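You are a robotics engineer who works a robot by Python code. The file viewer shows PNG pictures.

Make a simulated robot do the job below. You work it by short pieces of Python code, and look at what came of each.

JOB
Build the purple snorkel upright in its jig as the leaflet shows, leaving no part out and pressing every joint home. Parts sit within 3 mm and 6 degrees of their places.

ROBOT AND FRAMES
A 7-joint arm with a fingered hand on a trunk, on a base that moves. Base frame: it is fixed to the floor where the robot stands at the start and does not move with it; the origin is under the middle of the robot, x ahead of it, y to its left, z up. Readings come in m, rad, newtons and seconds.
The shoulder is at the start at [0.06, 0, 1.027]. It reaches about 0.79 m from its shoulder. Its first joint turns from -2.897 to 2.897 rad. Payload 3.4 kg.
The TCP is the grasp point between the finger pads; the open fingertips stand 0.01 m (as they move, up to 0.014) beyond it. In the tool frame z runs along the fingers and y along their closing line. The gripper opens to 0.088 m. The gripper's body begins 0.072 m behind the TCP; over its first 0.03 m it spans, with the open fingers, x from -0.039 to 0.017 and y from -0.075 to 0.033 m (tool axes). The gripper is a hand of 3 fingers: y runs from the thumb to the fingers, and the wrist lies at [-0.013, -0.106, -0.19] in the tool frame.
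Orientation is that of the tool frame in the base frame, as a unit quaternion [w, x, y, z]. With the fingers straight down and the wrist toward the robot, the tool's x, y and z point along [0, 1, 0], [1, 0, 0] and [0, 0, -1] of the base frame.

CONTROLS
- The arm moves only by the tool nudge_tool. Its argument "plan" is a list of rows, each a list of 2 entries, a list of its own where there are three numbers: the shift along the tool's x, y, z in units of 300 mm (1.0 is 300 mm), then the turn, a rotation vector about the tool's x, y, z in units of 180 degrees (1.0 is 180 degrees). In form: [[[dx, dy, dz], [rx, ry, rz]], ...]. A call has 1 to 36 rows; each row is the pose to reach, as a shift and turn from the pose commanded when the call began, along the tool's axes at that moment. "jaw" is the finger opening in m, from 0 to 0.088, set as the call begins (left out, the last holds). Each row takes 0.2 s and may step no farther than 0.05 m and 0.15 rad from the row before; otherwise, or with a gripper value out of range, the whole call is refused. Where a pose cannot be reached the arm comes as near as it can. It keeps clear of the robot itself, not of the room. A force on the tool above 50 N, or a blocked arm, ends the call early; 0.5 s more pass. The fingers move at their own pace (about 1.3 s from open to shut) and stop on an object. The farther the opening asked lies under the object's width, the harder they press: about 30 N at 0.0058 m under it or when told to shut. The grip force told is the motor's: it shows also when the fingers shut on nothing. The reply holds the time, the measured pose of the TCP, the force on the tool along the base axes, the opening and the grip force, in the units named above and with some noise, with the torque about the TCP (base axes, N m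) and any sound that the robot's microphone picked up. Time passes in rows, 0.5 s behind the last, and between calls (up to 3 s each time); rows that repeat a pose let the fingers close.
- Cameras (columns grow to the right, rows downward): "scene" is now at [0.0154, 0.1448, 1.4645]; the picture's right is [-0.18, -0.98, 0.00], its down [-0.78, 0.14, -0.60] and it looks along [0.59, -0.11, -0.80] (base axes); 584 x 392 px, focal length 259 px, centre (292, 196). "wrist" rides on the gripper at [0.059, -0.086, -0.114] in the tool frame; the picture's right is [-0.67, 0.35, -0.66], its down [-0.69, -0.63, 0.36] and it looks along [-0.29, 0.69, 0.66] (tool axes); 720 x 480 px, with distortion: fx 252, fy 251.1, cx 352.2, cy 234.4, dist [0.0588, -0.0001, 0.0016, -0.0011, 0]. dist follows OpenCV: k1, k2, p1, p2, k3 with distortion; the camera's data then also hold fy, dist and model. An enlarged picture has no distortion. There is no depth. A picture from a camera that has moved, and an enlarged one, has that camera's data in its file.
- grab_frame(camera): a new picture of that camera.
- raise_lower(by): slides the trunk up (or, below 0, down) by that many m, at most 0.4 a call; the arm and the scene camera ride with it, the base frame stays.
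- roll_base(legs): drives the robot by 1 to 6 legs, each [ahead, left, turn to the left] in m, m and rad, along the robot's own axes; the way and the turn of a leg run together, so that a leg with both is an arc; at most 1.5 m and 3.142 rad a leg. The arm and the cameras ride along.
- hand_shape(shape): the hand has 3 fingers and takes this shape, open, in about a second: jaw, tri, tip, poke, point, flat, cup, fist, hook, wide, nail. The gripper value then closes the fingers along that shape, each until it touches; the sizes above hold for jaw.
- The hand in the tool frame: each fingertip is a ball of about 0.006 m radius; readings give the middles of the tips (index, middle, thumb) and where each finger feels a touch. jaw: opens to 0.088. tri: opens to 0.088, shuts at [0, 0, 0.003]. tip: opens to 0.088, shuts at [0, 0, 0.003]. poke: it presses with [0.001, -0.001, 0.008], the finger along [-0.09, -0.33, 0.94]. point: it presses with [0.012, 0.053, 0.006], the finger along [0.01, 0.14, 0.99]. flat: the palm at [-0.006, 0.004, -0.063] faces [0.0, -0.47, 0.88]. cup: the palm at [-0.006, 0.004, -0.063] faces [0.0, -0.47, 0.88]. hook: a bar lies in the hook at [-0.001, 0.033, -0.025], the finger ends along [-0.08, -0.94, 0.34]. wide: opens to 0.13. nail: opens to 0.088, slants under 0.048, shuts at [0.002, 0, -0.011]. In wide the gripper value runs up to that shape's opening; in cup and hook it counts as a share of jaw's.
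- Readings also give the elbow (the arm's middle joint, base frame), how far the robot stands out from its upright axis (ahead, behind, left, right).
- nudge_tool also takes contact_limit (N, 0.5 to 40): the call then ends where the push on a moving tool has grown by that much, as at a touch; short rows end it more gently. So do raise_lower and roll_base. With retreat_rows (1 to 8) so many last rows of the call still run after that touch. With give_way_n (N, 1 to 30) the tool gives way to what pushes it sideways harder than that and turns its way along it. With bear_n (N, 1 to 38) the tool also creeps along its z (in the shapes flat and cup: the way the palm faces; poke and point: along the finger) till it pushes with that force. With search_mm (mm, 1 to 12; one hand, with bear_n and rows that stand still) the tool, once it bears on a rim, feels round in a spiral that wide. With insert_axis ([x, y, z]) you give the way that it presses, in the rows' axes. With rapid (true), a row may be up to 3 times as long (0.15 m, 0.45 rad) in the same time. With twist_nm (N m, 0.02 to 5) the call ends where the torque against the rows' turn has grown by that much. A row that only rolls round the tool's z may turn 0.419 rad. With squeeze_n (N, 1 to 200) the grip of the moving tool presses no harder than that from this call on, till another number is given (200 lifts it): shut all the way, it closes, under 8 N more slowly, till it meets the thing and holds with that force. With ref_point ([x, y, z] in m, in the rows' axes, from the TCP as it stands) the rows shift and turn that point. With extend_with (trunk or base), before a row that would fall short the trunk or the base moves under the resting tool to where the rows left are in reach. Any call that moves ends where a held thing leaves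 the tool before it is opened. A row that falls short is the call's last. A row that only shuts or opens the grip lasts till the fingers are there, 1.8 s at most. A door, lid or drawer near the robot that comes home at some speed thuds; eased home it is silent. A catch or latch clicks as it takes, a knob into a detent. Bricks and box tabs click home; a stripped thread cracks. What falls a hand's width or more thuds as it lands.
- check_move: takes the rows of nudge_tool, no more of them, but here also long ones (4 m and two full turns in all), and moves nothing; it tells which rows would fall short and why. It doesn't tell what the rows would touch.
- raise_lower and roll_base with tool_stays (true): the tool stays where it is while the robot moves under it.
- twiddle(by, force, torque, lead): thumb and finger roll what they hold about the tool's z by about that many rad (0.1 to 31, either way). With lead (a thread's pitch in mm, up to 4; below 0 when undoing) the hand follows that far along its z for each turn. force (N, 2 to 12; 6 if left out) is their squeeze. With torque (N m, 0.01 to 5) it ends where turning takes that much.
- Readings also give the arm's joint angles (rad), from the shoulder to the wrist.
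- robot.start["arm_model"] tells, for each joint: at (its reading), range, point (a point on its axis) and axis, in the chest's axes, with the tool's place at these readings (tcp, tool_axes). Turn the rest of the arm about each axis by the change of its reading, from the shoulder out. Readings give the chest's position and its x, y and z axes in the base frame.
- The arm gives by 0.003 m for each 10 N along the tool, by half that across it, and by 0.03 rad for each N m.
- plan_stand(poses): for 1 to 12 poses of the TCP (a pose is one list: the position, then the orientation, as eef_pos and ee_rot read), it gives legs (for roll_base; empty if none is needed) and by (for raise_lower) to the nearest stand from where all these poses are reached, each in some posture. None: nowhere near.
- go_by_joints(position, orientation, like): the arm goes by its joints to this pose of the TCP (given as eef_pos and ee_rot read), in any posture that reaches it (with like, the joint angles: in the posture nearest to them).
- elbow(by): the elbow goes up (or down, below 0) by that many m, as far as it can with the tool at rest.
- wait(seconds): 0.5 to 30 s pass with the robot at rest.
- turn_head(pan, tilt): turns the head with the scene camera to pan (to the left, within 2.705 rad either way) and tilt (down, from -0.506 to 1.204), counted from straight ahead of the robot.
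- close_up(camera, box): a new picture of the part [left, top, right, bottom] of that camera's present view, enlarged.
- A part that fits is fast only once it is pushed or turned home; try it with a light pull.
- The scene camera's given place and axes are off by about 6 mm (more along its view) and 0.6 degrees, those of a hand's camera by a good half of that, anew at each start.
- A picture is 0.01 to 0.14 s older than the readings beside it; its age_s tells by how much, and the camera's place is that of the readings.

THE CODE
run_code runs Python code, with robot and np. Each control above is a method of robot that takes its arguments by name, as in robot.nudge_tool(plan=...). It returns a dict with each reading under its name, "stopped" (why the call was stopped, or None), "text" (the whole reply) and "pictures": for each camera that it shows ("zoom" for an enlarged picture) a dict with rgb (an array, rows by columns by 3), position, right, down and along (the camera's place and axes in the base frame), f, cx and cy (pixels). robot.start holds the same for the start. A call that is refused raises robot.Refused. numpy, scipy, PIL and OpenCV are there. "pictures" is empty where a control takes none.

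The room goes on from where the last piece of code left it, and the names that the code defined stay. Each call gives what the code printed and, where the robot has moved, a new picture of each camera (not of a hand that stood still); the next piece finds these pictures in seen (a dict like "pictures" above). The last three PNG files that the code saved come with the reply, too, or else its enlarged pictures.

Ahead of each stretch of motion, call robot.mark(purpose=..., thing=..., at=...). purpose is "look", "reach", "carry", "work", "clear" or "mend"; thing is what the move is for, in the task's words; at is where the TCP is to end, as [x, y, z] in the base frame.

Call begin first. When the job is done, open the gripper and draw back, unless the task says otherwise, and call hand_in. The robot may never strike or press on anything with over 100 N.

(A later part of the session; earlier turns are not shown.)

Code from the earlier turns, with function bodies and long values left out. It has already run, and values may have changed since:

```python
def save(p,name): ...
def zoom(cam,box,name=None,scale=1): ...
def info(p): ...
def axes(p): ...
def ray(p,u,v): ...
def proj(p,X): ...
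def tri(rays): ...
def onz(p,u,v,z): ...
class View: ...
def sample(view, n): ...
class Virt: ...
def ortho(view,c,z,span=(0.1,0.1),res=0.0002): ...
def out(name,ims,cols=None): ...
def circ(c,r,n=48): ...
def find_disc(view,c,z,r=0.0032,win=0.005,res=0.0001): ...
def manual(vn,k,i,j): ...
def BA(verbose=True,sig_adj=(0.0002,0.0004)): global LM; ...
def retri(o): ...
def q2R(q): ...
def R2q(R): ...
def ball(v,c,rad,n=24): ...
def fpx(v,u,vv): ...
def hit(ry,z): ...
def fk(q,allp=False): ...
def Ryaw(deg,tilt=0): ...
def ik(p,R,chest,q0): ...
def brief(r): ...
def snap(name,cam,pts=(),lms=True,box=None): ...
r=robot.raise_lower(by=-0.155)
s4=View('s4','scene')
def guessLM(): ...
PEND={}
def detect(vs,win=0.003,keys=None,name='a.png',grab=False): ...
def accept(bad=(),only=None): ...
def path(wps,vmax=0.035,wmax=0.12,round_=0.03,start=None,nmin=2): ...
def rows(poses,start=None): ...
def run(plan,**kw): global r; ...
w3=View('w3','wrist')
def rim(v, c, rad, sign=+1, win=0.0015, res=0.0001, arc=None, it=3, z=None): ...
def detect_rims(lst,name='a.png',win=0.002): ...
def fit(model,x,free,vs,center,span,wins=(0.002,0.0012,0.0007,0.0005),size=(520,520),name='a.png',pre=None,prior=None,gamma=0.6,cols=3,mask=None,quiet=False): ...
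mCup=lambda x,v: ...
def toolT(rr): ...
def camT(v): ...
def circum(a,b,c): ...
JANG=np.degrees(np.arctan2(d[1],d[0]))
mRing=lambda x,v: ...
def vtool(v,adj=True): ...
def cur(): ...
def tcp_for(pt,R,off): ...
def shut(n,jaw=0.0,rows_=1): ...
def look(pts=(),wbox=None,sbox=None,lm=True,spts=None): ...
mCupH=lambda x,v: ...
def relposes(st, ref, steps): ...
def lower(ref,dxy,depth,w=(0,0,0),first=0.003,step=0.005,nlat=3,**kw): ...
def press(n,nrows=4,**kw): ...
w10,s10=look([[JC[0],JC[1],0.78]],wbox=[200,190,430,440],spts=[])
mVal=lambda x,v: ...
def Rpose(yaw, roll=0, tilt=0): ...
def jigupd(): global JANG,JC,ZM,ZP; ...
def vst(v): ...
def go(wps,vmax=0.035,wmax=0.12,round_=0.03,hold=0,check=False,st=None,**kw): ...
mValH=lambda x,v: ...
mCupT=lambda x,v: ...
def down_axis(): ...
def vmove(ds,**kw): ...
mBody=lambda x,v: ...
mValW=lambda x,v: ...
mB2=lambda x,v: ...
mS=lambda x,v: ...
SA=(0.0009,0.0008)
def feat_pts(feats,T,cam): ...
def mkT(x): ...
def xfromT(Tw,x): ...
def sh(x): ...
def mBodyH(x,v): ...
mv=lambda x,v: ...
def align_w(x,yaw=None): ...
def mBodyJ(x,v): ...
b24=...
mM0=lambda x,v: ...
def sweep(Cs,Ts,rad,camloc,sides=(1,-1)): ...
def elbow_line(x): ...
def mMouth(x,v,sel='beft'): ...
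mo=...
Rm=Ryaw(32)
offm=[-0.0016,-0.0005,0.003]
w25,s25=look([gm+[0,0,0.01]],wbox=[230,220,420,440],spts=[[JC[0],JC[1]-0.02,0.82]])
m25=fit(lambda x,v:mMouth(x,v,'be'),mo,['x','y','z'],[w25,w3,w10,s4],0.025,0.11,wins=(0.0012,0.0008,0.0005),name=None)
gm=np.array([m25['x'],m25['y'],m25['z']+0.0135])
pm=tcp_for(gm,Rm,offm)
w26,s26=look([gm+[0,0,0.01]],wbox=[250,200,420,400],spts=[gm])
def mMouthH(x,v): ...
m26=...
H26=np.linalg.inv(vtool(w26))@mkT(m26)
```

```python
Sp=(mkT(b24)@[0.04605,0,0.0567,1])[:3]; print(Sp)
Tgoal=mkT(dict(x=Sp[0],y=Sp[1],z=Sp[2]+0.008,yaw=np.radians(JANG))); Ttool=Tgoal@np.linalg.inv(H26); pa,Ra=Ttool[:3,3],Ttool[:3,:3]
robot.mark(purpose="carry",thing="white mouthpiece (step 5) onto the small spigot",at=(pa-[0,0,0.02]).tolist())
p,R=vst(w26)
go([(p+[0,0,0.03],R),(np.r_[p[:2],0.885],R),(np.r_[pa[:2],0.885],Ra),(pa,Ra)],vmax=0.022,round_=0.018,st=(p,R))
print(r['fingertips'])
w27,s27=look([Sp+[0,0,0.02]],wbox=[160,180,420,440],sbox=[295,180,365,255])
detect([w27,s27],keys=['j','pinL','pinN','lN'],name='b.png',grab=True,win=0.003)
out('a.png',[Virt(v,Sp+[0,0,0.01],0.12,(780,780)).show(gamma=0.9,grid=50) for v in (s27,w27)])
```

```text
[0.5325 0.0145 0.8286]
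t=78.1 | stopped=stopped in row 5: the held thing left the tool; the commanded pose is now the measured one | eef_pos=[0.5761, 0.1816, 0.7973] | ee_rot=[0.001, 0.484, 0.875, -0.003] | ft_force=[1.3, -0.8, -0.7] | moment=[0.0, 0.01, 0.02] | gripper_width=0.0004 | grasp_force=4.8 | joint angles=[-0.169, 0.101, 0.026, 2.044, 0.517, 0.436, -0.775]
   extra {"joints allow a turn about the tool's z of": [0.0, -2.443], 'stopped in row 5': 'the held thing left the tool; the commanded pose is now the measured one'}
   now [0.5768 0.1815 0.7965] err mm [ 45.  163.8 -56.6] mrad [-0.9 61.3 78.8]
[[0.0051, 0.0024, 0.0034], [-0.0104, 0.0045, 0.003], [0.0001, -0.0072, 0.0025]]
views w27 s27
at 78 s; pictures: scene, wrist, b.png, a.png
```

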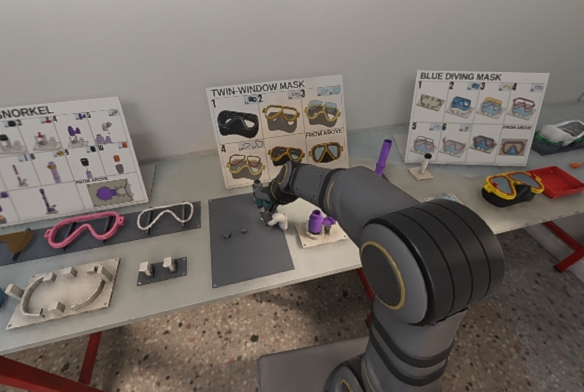

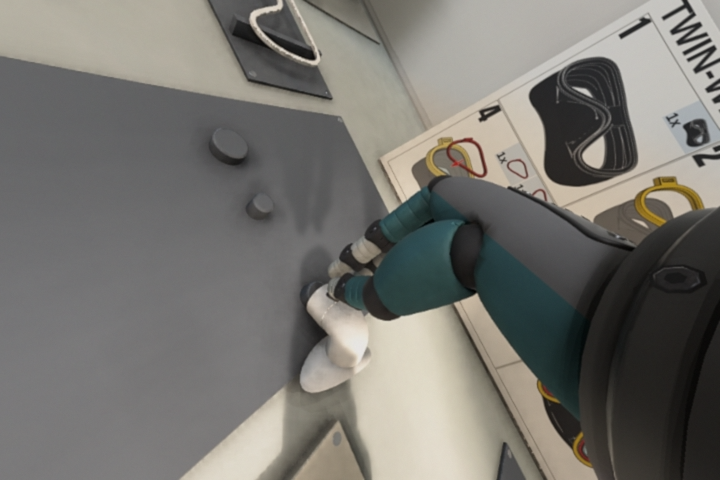

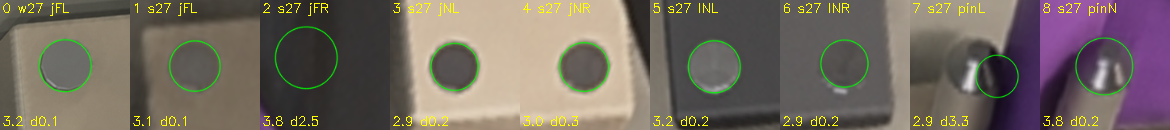

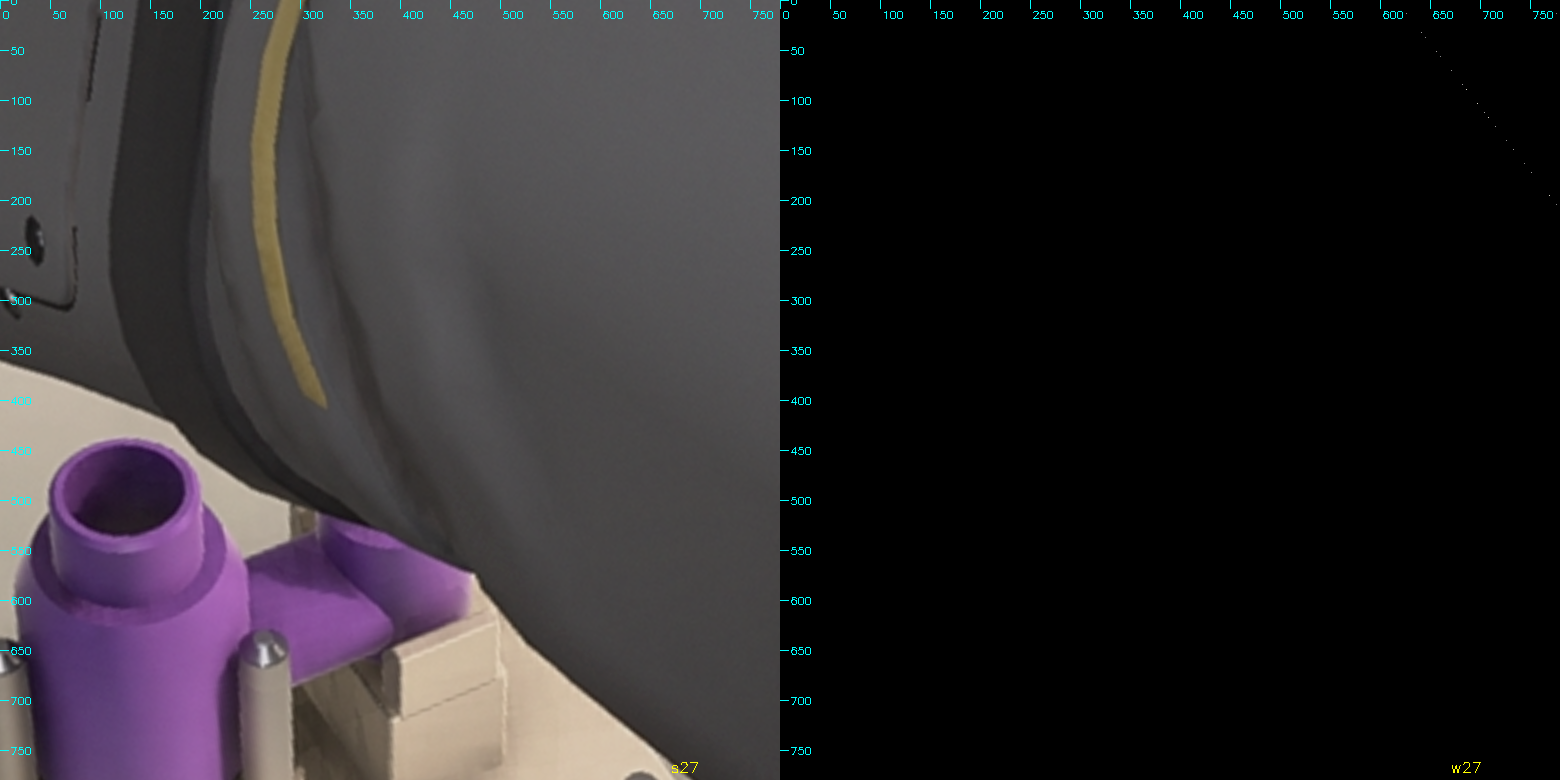

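```python
s27.cover([250,195,305,245]); w27.cover([280,260,400,410])
detect([w27],keys=['j','l','g'],name='b.png',grab=True,win=0.002); print({i:v[:2] for i,v in PEND.items()})
cm=np.array([0.575,0.158,0.772])
out('a.png',[Virt(v,cm,0.1,(780,780)).show(gamma=1.1,grid=50) for v in (s27,w27)])
```

```text
{0: ('w27', 'gNR'), 1: ('w27', 'jFL'), 2: ('w27', 'lFL'), 3: ('w27', 'lFR')}
at 78 s; pictures: b.png, a.png
```

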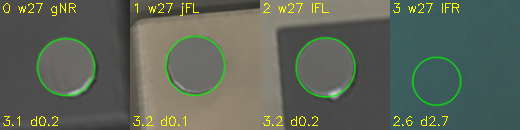

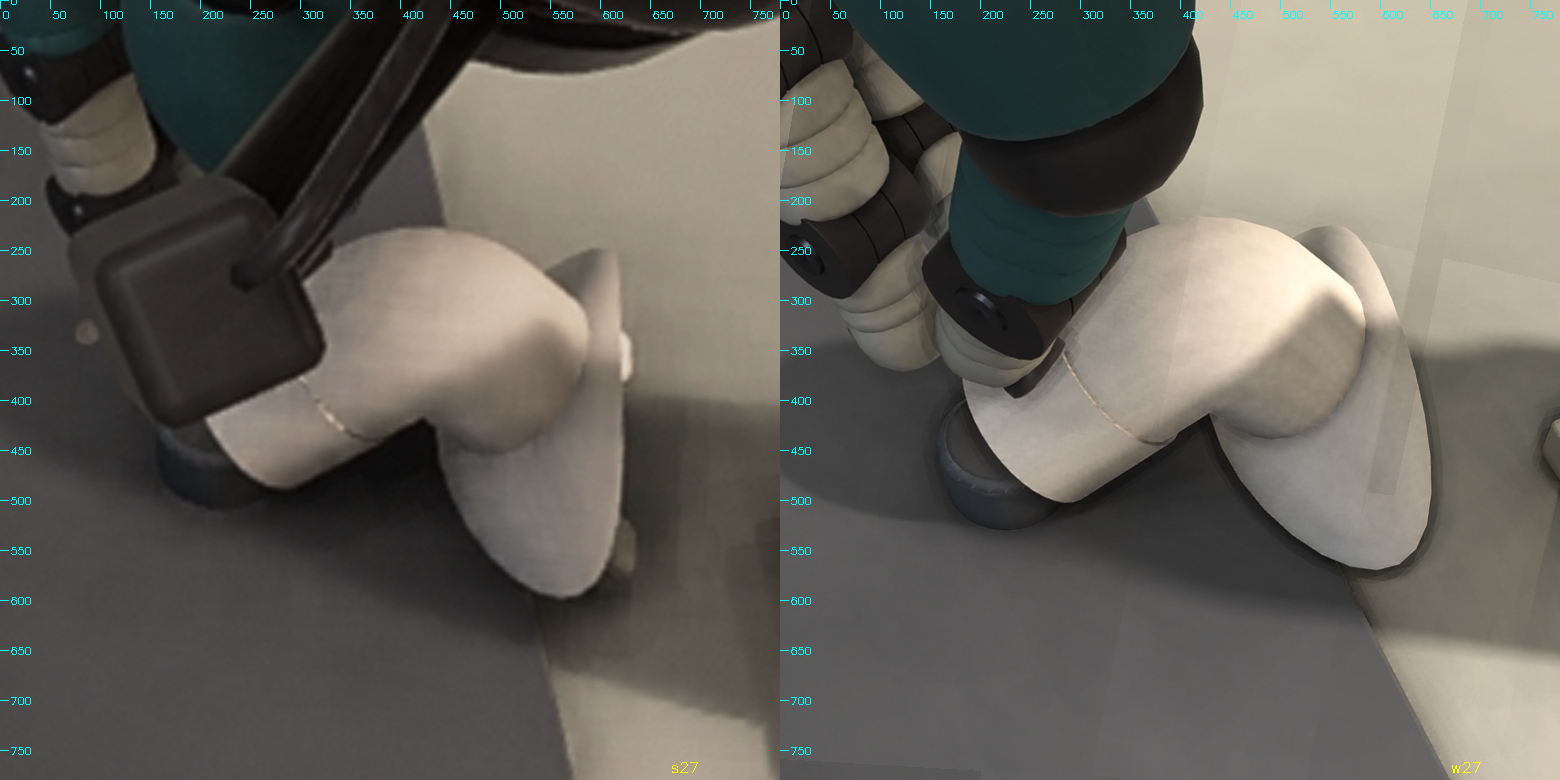

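```python
accept(only=[0,1,2]); BA(sig_adj=SA,verbose=False); jigupd()
def flange(x,t0,t1,n,dx=0):
    th=np.radians(np.linspace(t0,t1,n)); y=x['a']*np.cos(th); P=np.c_[x['L']+dx+x['k']*y*y/x['a']**2,y,x['zt']+x['b']*np.sin(th)]
    dy=-x['a']*np.sin(th); Tn=np.c_[2*x['k']*y*dy/x['a']**2,dy,x['b']*np.cos(th)]; return [('pts',P,Tn/np.linalg.norm(Tn,axis=1)[:,None])]
def arc(rad,z,a0,a1,n):
    a=np.radians(np.linspace(a0,a1,n)); return [('pts',np.c_[rad*np.cos(a),rad*np.sin(a),0*a+z],np.c_[-np.sin(a),np.cos(a),0*a])]
def mMouthL(x,v):
    cam=(np.linalg.inv(mkT(x))@np.r_[v.pose()[0],1])[:3]; m=[]
    Cs,Ts=elbow_line(x); m+=sweep(Cs,Ts,x['rt'],cam,(1,))
    xs=np.linspace(0.009,0.016,5); m+=sweep(np.c_[xs,0*xs,0*xs+x['zc']],np.tile([1,0,0],(5,1)),x['rt'],cam,(1,))
    zs=np.linspace(0.002,0.013,6); m+=sweep(np.c_[0*zs,0*zs,zs],np.tile([0,0,1],(6,1)),x['R'],cam,(-1,))
    m+=arc(x['R'],0.0003,-135,-60,9)+arc(x['R'],x['hc'],-120,-60,8)
    m+=flange(x,20,240,26)
    return m
x0=dict(m25,x=0.576,y=0.1745,z=0.7665,rx=0.98,ry=0.05,yaw=np.radians(-87))
out('a.png',[Virt(v,cm,0.1,(780,780)).show([feat_pts(mMouthL(x0,v),mkT(x0),v.pose()[0])[0]],gamma=1.1,grid=50) for v in (s27,w27)])
```

```text
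JC [0.5281 0.06  ] ZP 0.761 ZM 0.7569 ang -85.07
at 78 s; pictures: a.png
```

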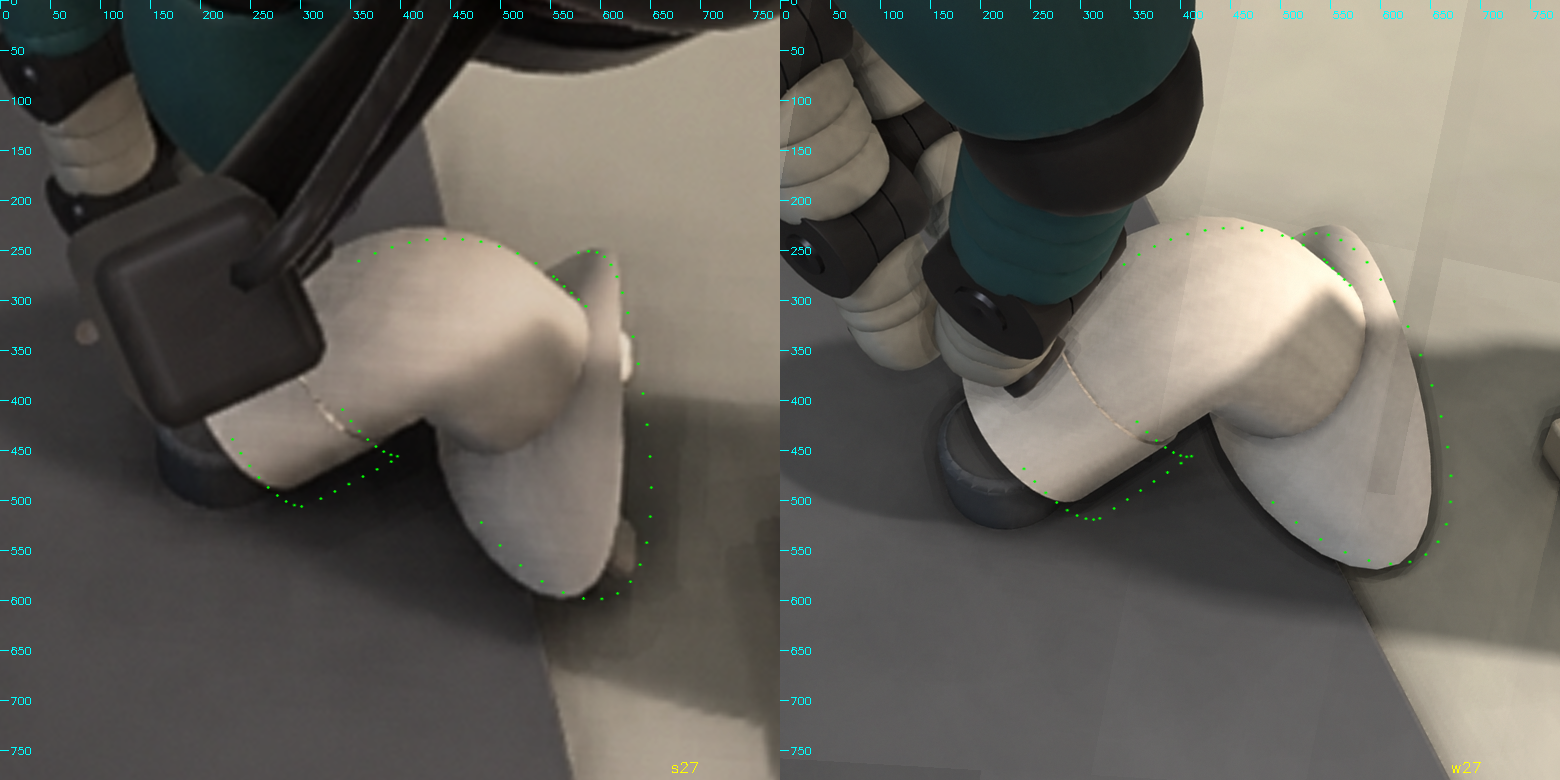

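```python
def mMouthL(x,v):
    cam=(np.linalg.inv(mkT(x))@np.r_[v.pose()[0],1])[:3]; m=[]
    Cs,Ts=elbow_line(x); m+=sweep(Cs,Ts,x['rt'],cam,(1,))
    xs=np.linspace(0.009,0.016,5); m+=sweep(np.c_[xs,0*xs,0*xs+x['zc']],np.tile([1,0,0],(5,1)),x['rt'],cam,(1,))
    zs=np.linspace(0.002,0.013,6); m+=sweep(np.c_[0*zs,0*zs,zs],np.tile([0,0,1],(6,1)),x['R'],cam,(-1,))
    m+=arc(x['R'],0.0003,-125,-60,9)+arc(x['R'],x['hc'],-130,-65,8)
    m+=flange(x,10,260,30)
    return m
x0=dict(m25,x=0.5765,y=0.1765,z=0.769,rx=1.05,ry=0.0,yaw=np.radians(-89))
m27=fit(mMouthL,x0,['x','y','z','rx','ry','yaw'],[s27,w27],0.025,0.1,size=(780,780),wins=(0.003,0.002,0.0012,0.0007,0.0005),gamma=1.0); sh(m27)
Tm=mkT(m27); print(Tm)
for nm,q in dict(tabA=[0.0405,0.016,0.027],tabB=[0.0405,-0.016,0.027],rim=[0.0125,0,0],flangeLow=[0.019,0,0.0156],elbow=[0.0024,0,0.0278]).items(): print(nm,(Tm@np.r_[q,1])[:3])
```

```text
{'x': (579.12, 0.22), 'y': (175.81, 0.1), 'z': (767.42, 0.31), 'rx': (904.86, 6.36), 'ry': (-85.55, 5.28), 'yaw': (-1649.02, 5.35)} med 0.104 n 136
{'x': 579.1, 'y': 175.8, 'z': 767.4, 'rx': 904.9, 'ry': -85.5} yaw -94.48
[[-0.0419  0.9964 -0.0742  0.5791]
 [-0.6133 -0.0843 -0.7853  0.1758]
 [-0.7887  0.0127  0.6146  0.7674]
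 [ 0.      0.      0.      1.    ]]
tabA [0.5914 0.1284 0.7523]
tabB [0.5595 0.1311 0.7519]
rim [0.5786 0.1681 0.7576]
flangeLow [0.5772 0.1519 0.762 ]
elbow [0.577  0.1525 0.7826]
at 78 s; pictures: a.png
```

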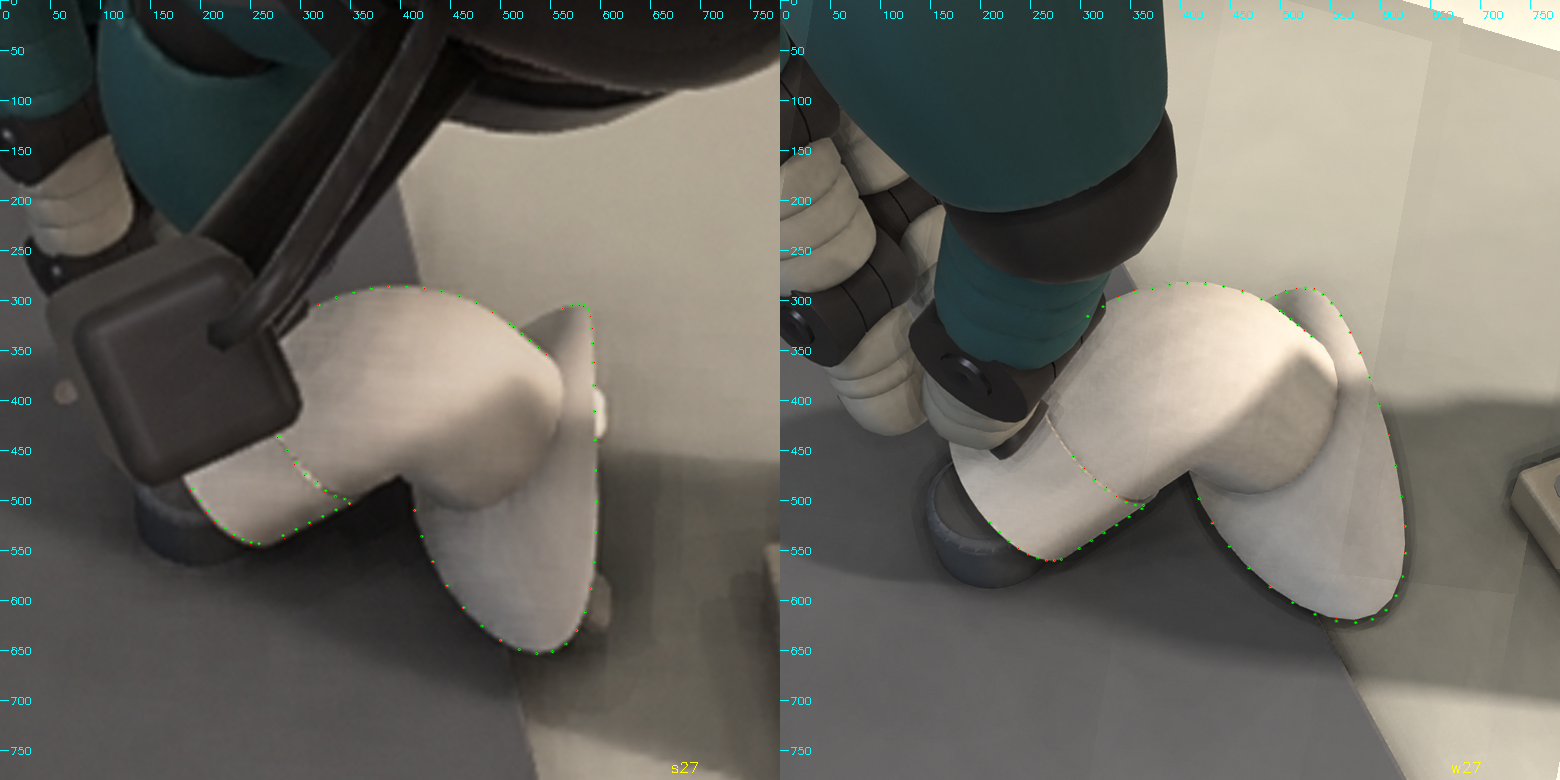

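```python
def grasp_in_part(alpha):
    a=np.radians(alpha); z=np.array([np.sin(a),0,-np.cos(a)]); y=np.array([0,1.,0]); Gp=np.eye(4); Gp[:3,:3]=np.c_[np.cross(y,z),y,z]
    Gp[:3,3]=np.array([0.0042,0,0.0260])-Gp[:3,:3]@np.array([-0.002,-0.0003,0.0032]); return Gp
Gp=grasp_in_part(41); Tg=Tm@Gp; print(Tg)
Tins=mkT(dict(x=Sp[0],y=Sp[1],z=Sp[2]-0.012,yaw=np.radians(JANG)))@Gp; print(Tins)
pre=Tg[:3,3]-0.03*Tg[:3,2]
p,R=cur()
go([(p+[0,0,0.02],R),(pre,Tg[:3,:3]),(Tg[:3,3],Tg[:3,:3]),(Tg[:3,3]+[0,0,0.1],Tg[:3,:3]),(Tins[:3,3]+[0,0,0.05],Tins[:3,:3]),(Tins[:3,3],Tins[:3,:3])],check=True)
ch=np.array(r['chest position']); q,e=ik(Tins[:3,3],Tins[:3,:3],ch,np.array(r['joint angles'])); print(q,e,fk(q,True)[1][[3,5]]+ch)
```

```text
[[ 0.0803  0.9964  0.0286  0.5774]
 [ 0.9781 -0.0843  0.1903  0.1541]
 [ 0.192   0.0127 -0.9813  0.7836]
 [ 0.      0.      0.      1.    ]]
[[-0.0649  0.9963  0.0564  0.5328]
 [ 0.7519  0.086  -0.6536  0.014 ]
 [-0.6561  0.     -0.7547  0.8437]
 [ 0.      0.      0.      1.    ]]
25 every row is in reach
fingertips at the last pose, as now bent (base frame): [[0.535, 0.015, 0.837], [0.537, 0.005, 0.847], [0.525, 0.012, 0.841]]
[ 0.0883 -0.1958  0.3326  2.3264 -1.1431  0.6771  0.7451] 0.00015775373541496965 [[0.1435 0.0618 1.134 ]
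 [0.4175 0.1193 0.9952]]
at 78 s; pictures: scene, wrist
```

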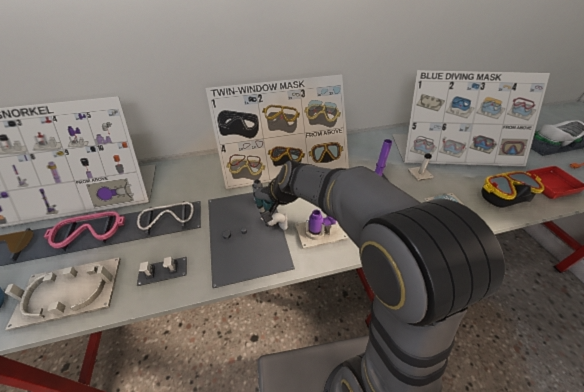

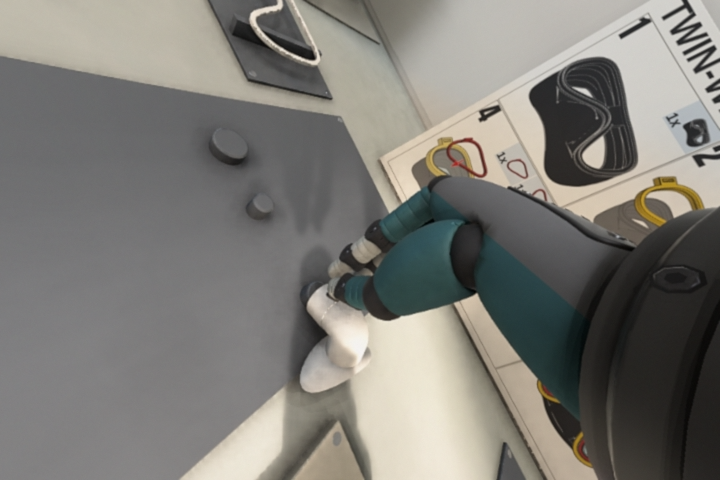

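```python
robot.mark(purpose="mend",thing="white mouthpiece (step 5), grip anew",at=Tg[:3,3].tolist())
p,R=vst(w27); pre=Tg[:3,3]-0.026*Tg[:3,2]
go([(p+[0,0,0.022],R),(pre+[0,0,0.008],Tg[:3,:3]),(pre,Tg[:3,:3])],vmax=0.012,round_=0.008,st=(p,R),jaw=0.04)
print(r['fingertips'])
w28,s28=look([cm],wbox=[230,220,420,400],spts=[cm])
detect([w28],keys=['j','l','g','r','pinL'],name='b.png',grab=True,win=0.003)
out('a.png',[Virt(v,cm+[0,0,0.01],0.1,(780,780)).show([feat_pts(mMouthL(m27,v),mkT(m27),v.pose()[0])[0]],gamma=1.1,grid=50) for v in (s28,w28)])
```

```text
t=81.0 | stopped=None | eef_pos=[0.5766, 0.1492, 0.8083] | ee_rot=[-0.06, 0.733, 0.673, 0.078] | ft_force=[0.4, -0.8, -0.4] | moment=[-0.03, 0.02, 0.01] | gripper_width=0.0382 | grasp_force=0.0 | joint angles=[-0.185, -0.012, 0.009, 2.168, -0.07, 0.298, 0.403]
   extra {"joints allow a turn about the tool's z of": [0.0, 0.0]}
   now [0.5767 0.1486 0.8072] err mm [ 0.1 -0.6 -1.9] mrad [ 5.4 -7.9 -2. ]
[[0.0056, 0.0263, 0.0046], [-0.0102, 0.0259, 0.0033], [0.0004, -0.0262, 0.0034]]
views w28 s28
at 81 s; pictures: scene, wrist, b.png, a.png
```

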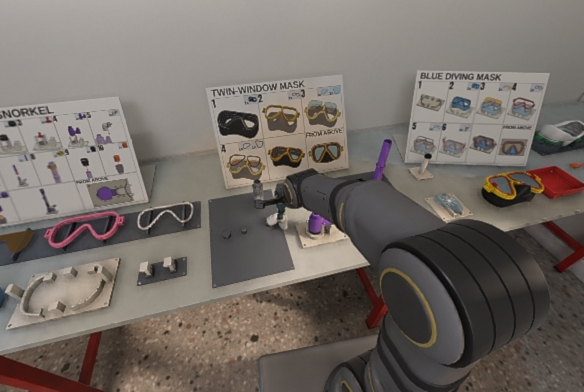

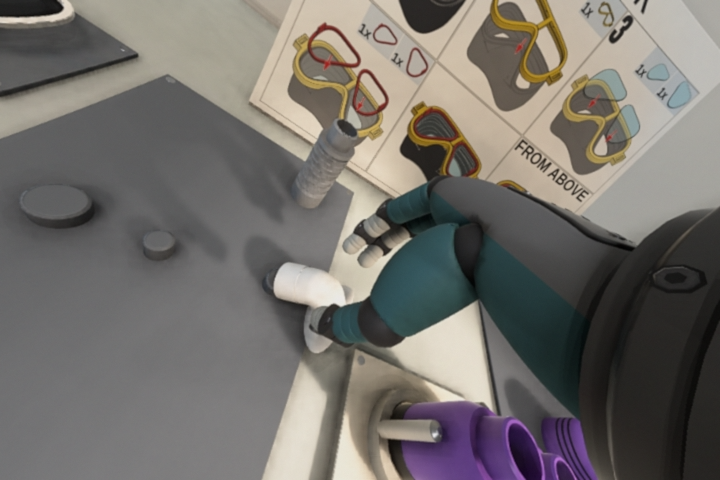

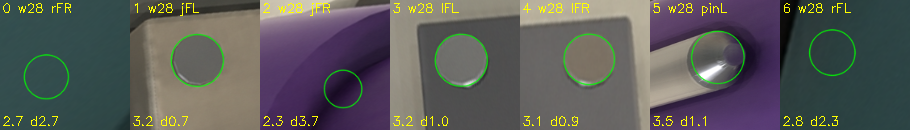

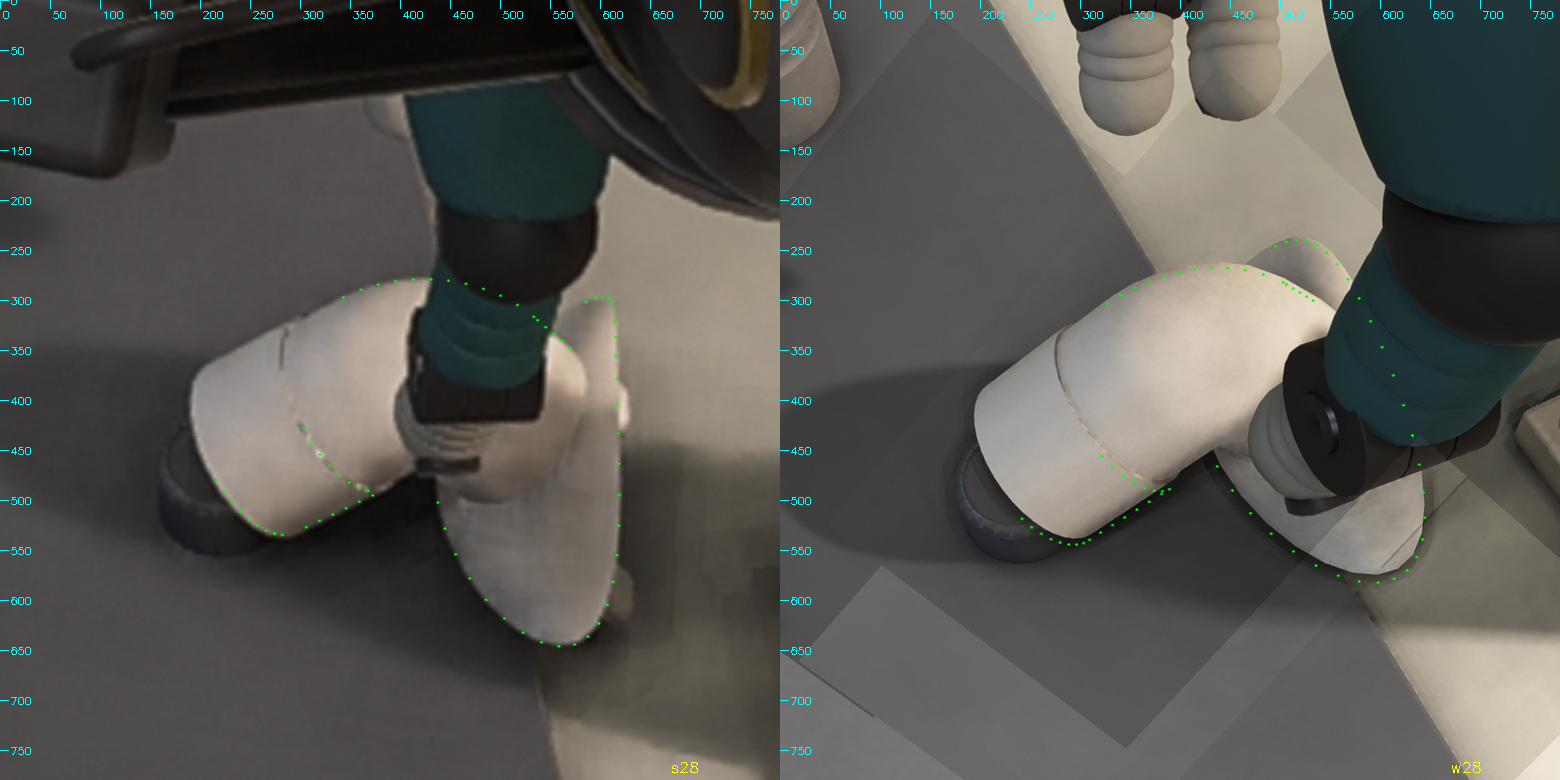

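```python
accept(only=[1,3,4]); BA(sig_adj=SA,verbose=False); print(w28.R0@w28.adj[:3]*1000)
m28=fit(mMouthL,m27,['x','y','z','rx','ry','yaw'],[s27,w27,s28,w28],0.025,0.1,size=(520,520),wins=(0.0012,0.0007,0.0005),name=None); sh(m28)
Tm=mkT(m28); Tg=Tm@Gp; print(Tg[:3,3])
go([(Tg[:3,3]-0.014*Tg[:3,2],Tg[:3,:3]),(Tg[:3,3],Tg[:3,:3])],vmax=0.007,round_=0.004,st=vst(w28),jaw=0.034,contact_limit=4)
print(r['fingertips'],r.get('touch'))
w29,s29=look([cm],wbox=[270,220,400,380],spts=[cm])
Tt=vtool(w29); tips=np.array(r['fingertips'])@Tt[:3,:3].T+Tt[:3,3]
m29=fit(mMouthL,m28,['x','y','z'],[w29],0.025,0.1,size=(520,520),wins=(0.002,0.0012,0.0007,0.0005),name=None,prior={'z':(m28['z'],0.0007),'x':(m28['x'],0.001)})
print('tips in part frame',(np.c_[tips,np.ones(3)]@np.linalg.inv(mkT(m29)).T)[:,:3]*1000)
out('a.png',[Virt(v,cm+[0,0,0.01],0.1,(780,780)).show([feat_pts(mMouthL(m_,v),mkT(m_),v.pose()[0])[0]],gamma=1.1,grid=50) for v,m_ in ((s29,m28),(w29,m29))])
```

```text
[-0.4745  0.1327  0.3225]
{'x': (579.42, 0.13), 'y': (175.32, 0.06), 'z': (766.67, 0.24), 'rx': (899.44, 4.68), 'ry': (-82.59, 3.66), 'yaw': (-1653.75, 3.47)} med 0.108 n 273
{'x': 579.4, 'y': 175.3, 'z': 766.7, 'rx': 899.4, 'ry': -82.6} yaw -94.75
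[0.5777 0.1537 0.783 ]
t=82.6 | stopped=None | eef_pos=[0.5784, 0.1547, 0.784] | ee_rot=[-0.06, 0.734, 0.673, 0.068] | ft_force=[0.2, 0.6, 0.4] | moment=[0.02, -0.02, -0.01] | gripper_width=0.0334 | grasp_force=0.0 | joint angles=[-0.199, 0.049, 0.014, 2.175, -0.169, 0.251, 0.51]
   extra {"joints allow a turn about the tool's z of": [0.0, 0.0]}
   now [0.5773 0.1525 0.7842] err mm [-0.4 -1.3  1.2] mrad [-4.2  3.3  0. ]
[[0.0046, 0.0229, 0.004], [-0.0083, 0.0229, 0.003], [0.0004, -0.0227, 0.0024]] None
views w29 s29
{'x': (579.64, 0.18), 'y': (174.18, 0.14), 'z': (767.09, 0.29)} med 0.074 n 65
tips in part frame [[ -0.712   22.5451  21.6583]
 [  8.3263  22.5417  30.9168]
 [  1.2884 -23.0522  25.7135]]
at 83 s; pictures: scene, wrist, a.png
```

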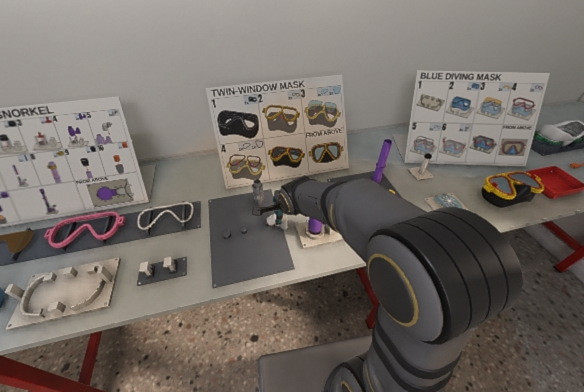

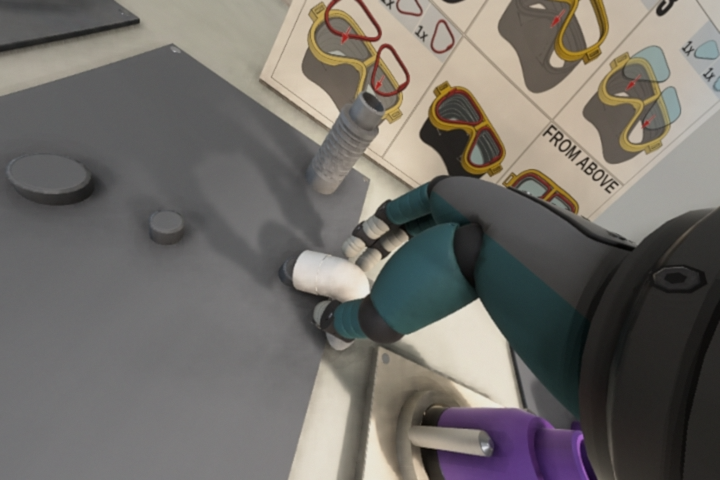

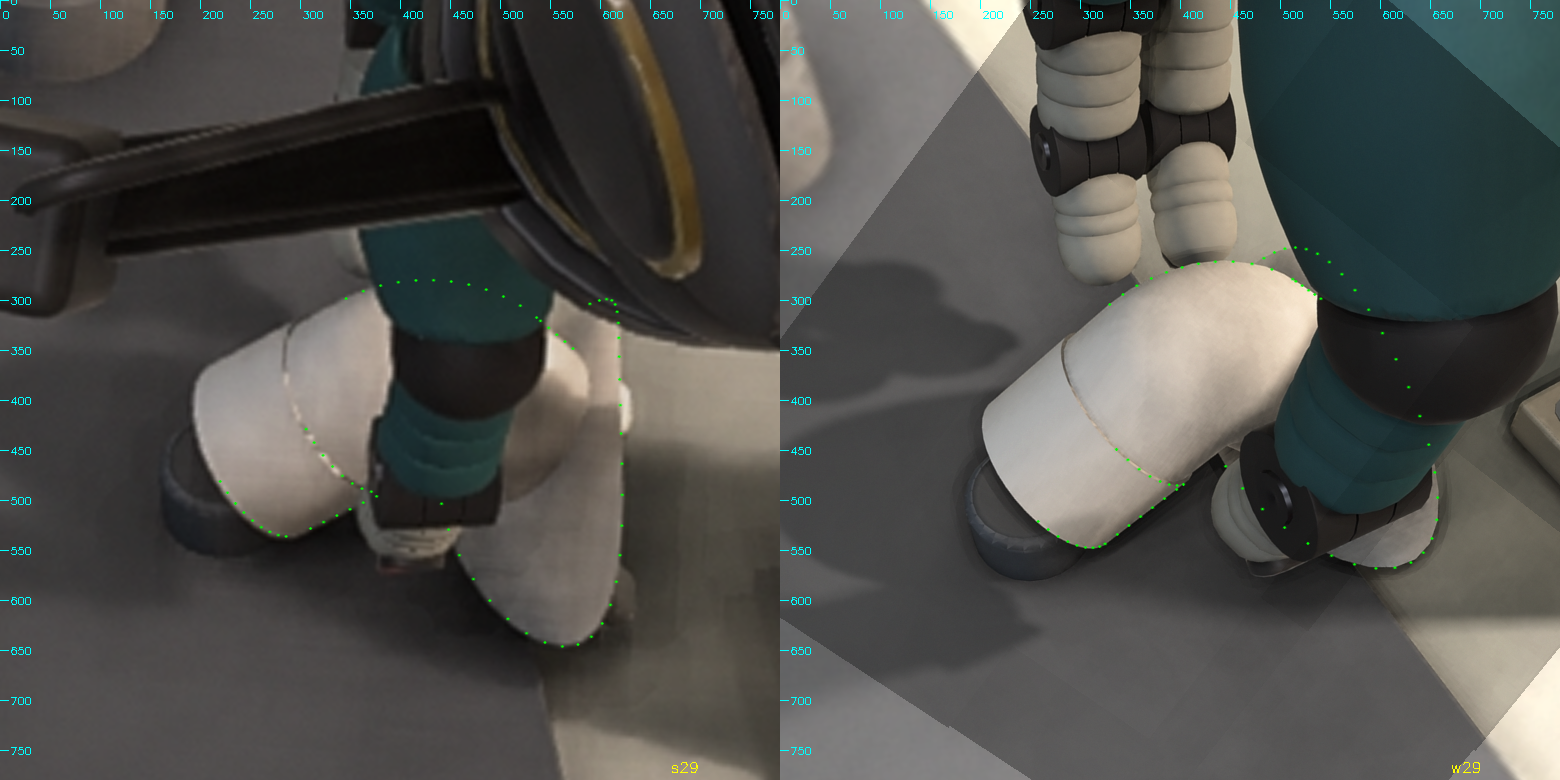

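```python
shut(10,rows_=3)
w30,s30=look([cm],wbox=[270,220,400,380],spts=[cm])
def mMouthG(x,v):
    cam=(np.linalg.inv(mkT(x))@np.r_[v.pose()[0],1])[:3]; m=[]
    if v.cam=='wrist': Cs,Ts=elbow_line(x); m+=sweep(Cs[:9],Ts[:9],x['rt'],cam,(1,))
    zs=np.linspace(0.002,0.013,6); m+=sweep(np.c_[0*zs,0*zs,zs],np.tile([0,0,1],(6,1)),x['R'],cam,(1,-1))
    m+=arc(x['R'],0.0003,-185,-60,16)+arc(x['R'],x['hc'],-190,-85,14)
    m+=flange(x,165,215,8) if v.cam=='wrist' else flange(x,120,225,14)
    return m
m30=fit(mMouthG,m28,['x','y','z','rx','ry','yaw'],[s30],0.022,0.1,size=(780,780),wins=(0.002,0.0012,0.0007,0.0005),name=None,prior={'z':(m28['z'],0.0005)}); sh(m30)
m30w=fit(mMouthG,m29,['x','y','z','rx','ry','yaw'],[w30],0.022,0.1,size=(780,780),wins=(0.002,0.0012,0.0007,0.0005),name=None,prior={'z':(m29['z'],0.001)}); sh(m30w)
out('a.png',[Virt(v,cm+[0,0,0.01],0.1,(780,780)).show([feat_pts(mMouthG(m_,v),mkT(m_),v.pose()[0])[0]],gamma=1.1,grid=50) for v,m_ in ((s30,m30),(w30,m30w))])
H30=np.linalg.inv(vtool(w30))@mkT(m30w); print(H30, np.linalg.inv(Gp))
```

```text
t=84.2 | stopped=None | eef_pos=[0.5783, 0.1546, 0.7843] | ee_rot=[-0.06, 0.734, 0.673, 0.068] | ft_force=[0.0, 0.1, 1.9] | moment=[-0.01, 0.01, 0.02] | gripper_width=0.0188 | grasp_force=4.8 | joint angles=[-0.199, 0.049, 0.014, 2.175, -0.168, 0.251, 0.51]
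   extra {'mean force': [0.2, 0.35, 0.5], 'touch': [[0.0035, 0.0101, 0.0054], [-0.0077, 0.0109, 0.0044], [-0.0007, -0.012, 0.0052]], "joints allow a turn about the tool's z of": [0.0, 0.0]}
   tips [[0.005, 0.0131, 0.0027], [-0.009, 0.0148, 0.003], [-0.0009, -0.0169, 0.0019]]
views w30 s30
{'x': (574.41, 1.34), 'y': (175.99, 0.13), 'z': (769.55, 1.63), 'rx': (867.56, 10.51), 'ry': (-90.67, 9.55), 'yaw': (-1632.59, 15.04)} med 0.04 n 57
{'x': 574.4, 'y': 176.0, 'z': 769.6, 'rx': 867.6, 'ry': -90.7} yaw -93.54
{'x': (577.53, 0.2), 'y': (174.41, 0.13), 'z': (766.69, 0.38), 'rx': (869.13, 6.62), 'ry': (-98.55, 8.68), 'yaw': (-1620.69, 8.47)} med 0.023 n 60
{'x': 577.5, 'y': 174.4, 'z': 766.7, 'rx': 869.1, 'ry': -98.5} yaw -92.86
[[-0.7701  0.0216 -0.6375  0.0184]
 [ 0.0429  0.9989 -0.018  -0.0016]
 [ 0.6364 -0.0412 -0.7702  0.0215]
 [ 0.      0.      0.      1.    ]] [[-0.7547 -0.     -0.6561  0.0182]
 [ 0.      1.      0.     -0.0003]
 [ 0.6561 -0.     -0.7547  0.0201]
 [ 0.      0.      0.      1.    ]]
at 84 s; pictures: scene, wrist, a.png
```

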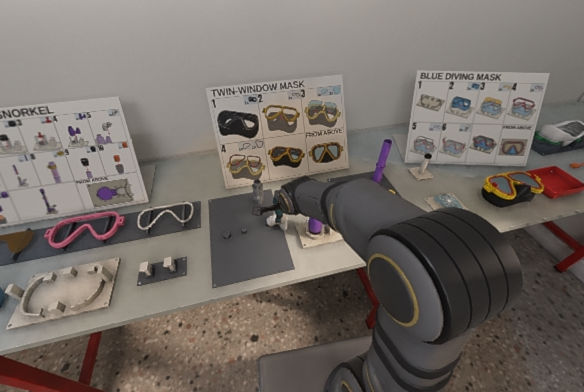

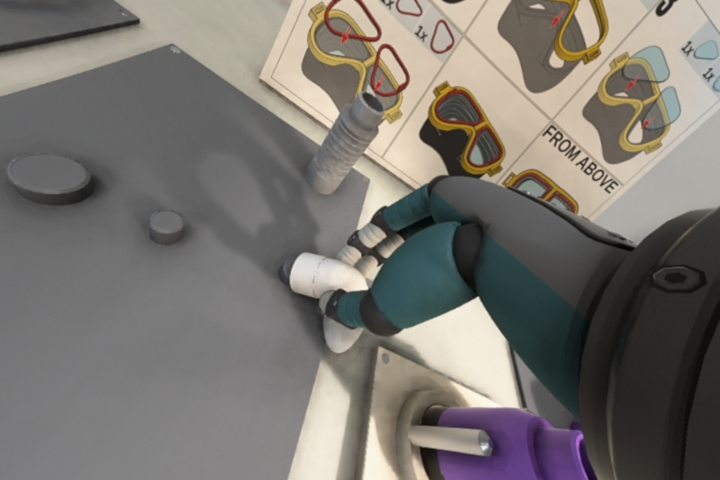

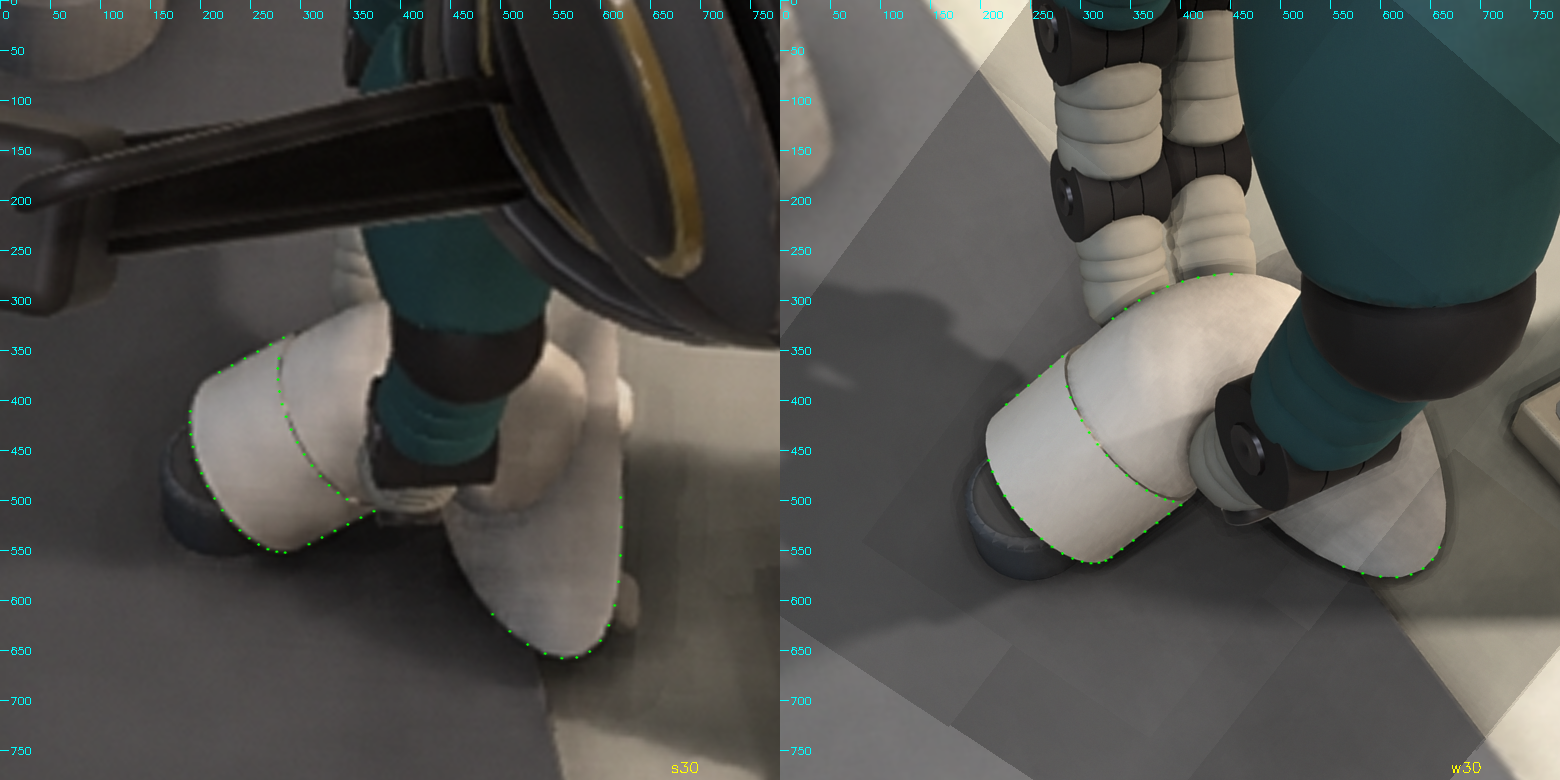

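```python
run([[[0,0,0],[0,0,0]],[[0,0,0.003/0.3],[0,0,0]],[[0,-0.0005/0.3,0.005/0.3],[0,0,0]]],jaw=0.031); print(r['fingertips'],r.get('touch'))
shut(10,rows_=4)
w31,s31=look([cm],wbox=[270,220,400,380],spts=[cm])
m31w=fit(mMouthG,m30w,['x','y','z','rx','ry','yaw'],[w31],0.022,0.1,size=(780,780),wins=(0.002,0.0012,0.0007,0.0005),gamma=1.1,prior={'z':(m29['z'],0.001)}); sh(m31w)
H31=np.linalg.inv(vtool(w31))@mkT(m31w); print(H31)
print('tips in part frame',(np.c_[r['fingertips'],np.ones(3)]@np.linalg.inv(H31).T)[:,:3]*1000)
```

```text
t=86.0 | stopped=None | eef_pos=[0.5776, 0.1542, 0.7794] | ee_rot=[-0.06, 0.734, 0.674, 0.067] | ft_force=[-0.1, -0.6, -0.5] | moment=[0.0, 0.01, 0.04] | gripper_width=0.0297 | grasp_force=0.1 | joint angles=[-0.204, 0.059, 0.012, 2.182, -0.188, 0.236, 0.531]
   extra {"joints allow a turn about the tool's z of": [0.0, 0.0]}
[[0.0052, 0.0216, 0.0029], [-0.0089, 0.0216, 0.003], [0.0002, -0.0215, 0.0027]] None
t=87.5 | stopped=None | eef_pos=[0.5765, 0.1557, 0.7783] | ee_rot=[-0.06, 0.734, 0.674, 0.067] | ft_force=[-0.5, 0.8, 0.0] | moment=[0.0, -0.02, 0.01] | gripper_width=0.0206 | grasp_force=9.8 | joint angles=[-0.206, 0.061, 0.012, 2.18, -0.19, 0.234, 0.534]
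   extra {'mean force': [0.07, -0.04, 0.03], 'touch': [[0.0053, 0.012, 0.0023], [-0.0088, 0.0124, 0.0026], [0.0011, -0.012, 0.0018]], "joints allow a turn about the tool's z of": [0.0, 0.0]}
   tips [[0.0065, 0.0146, 0.0033], [-0.0083, 0.0168, 0.0029], [0.0001, -0.0161, 0.0014]]
views w31 s31
{'x': (577.35, 0.2), 'y': (174.44, 0.13), 'z': (767.76, 0.37), 'rx': (892.81, 6.76), 'ry': (-68.68, 8.91), 'yaw': (-1664.44, 9.72)} med 0.024 n 60
{'x': 577.3, 'y': 174.4, 'z': 767.8, 'rx': 892.8, 'ry': -68.7} yaw -95.37
[[-0.7565 -0.0044 -0.6539  0.0186]
 [-0.0139  0.9999  0.0094 -0.0014]
 [ 0.6538  0.0162 -0.7565  0.0151]
 [ 0.      0.      0.      1.    ]]
tips in part frame [[  1.257   15.8334  16.9976]
 [ 12.1616  18.0914  26.9992]
 [  5.2837 -14.8651  22.3313]]
at 88 s; pictures: scene, wrist, a.png
```

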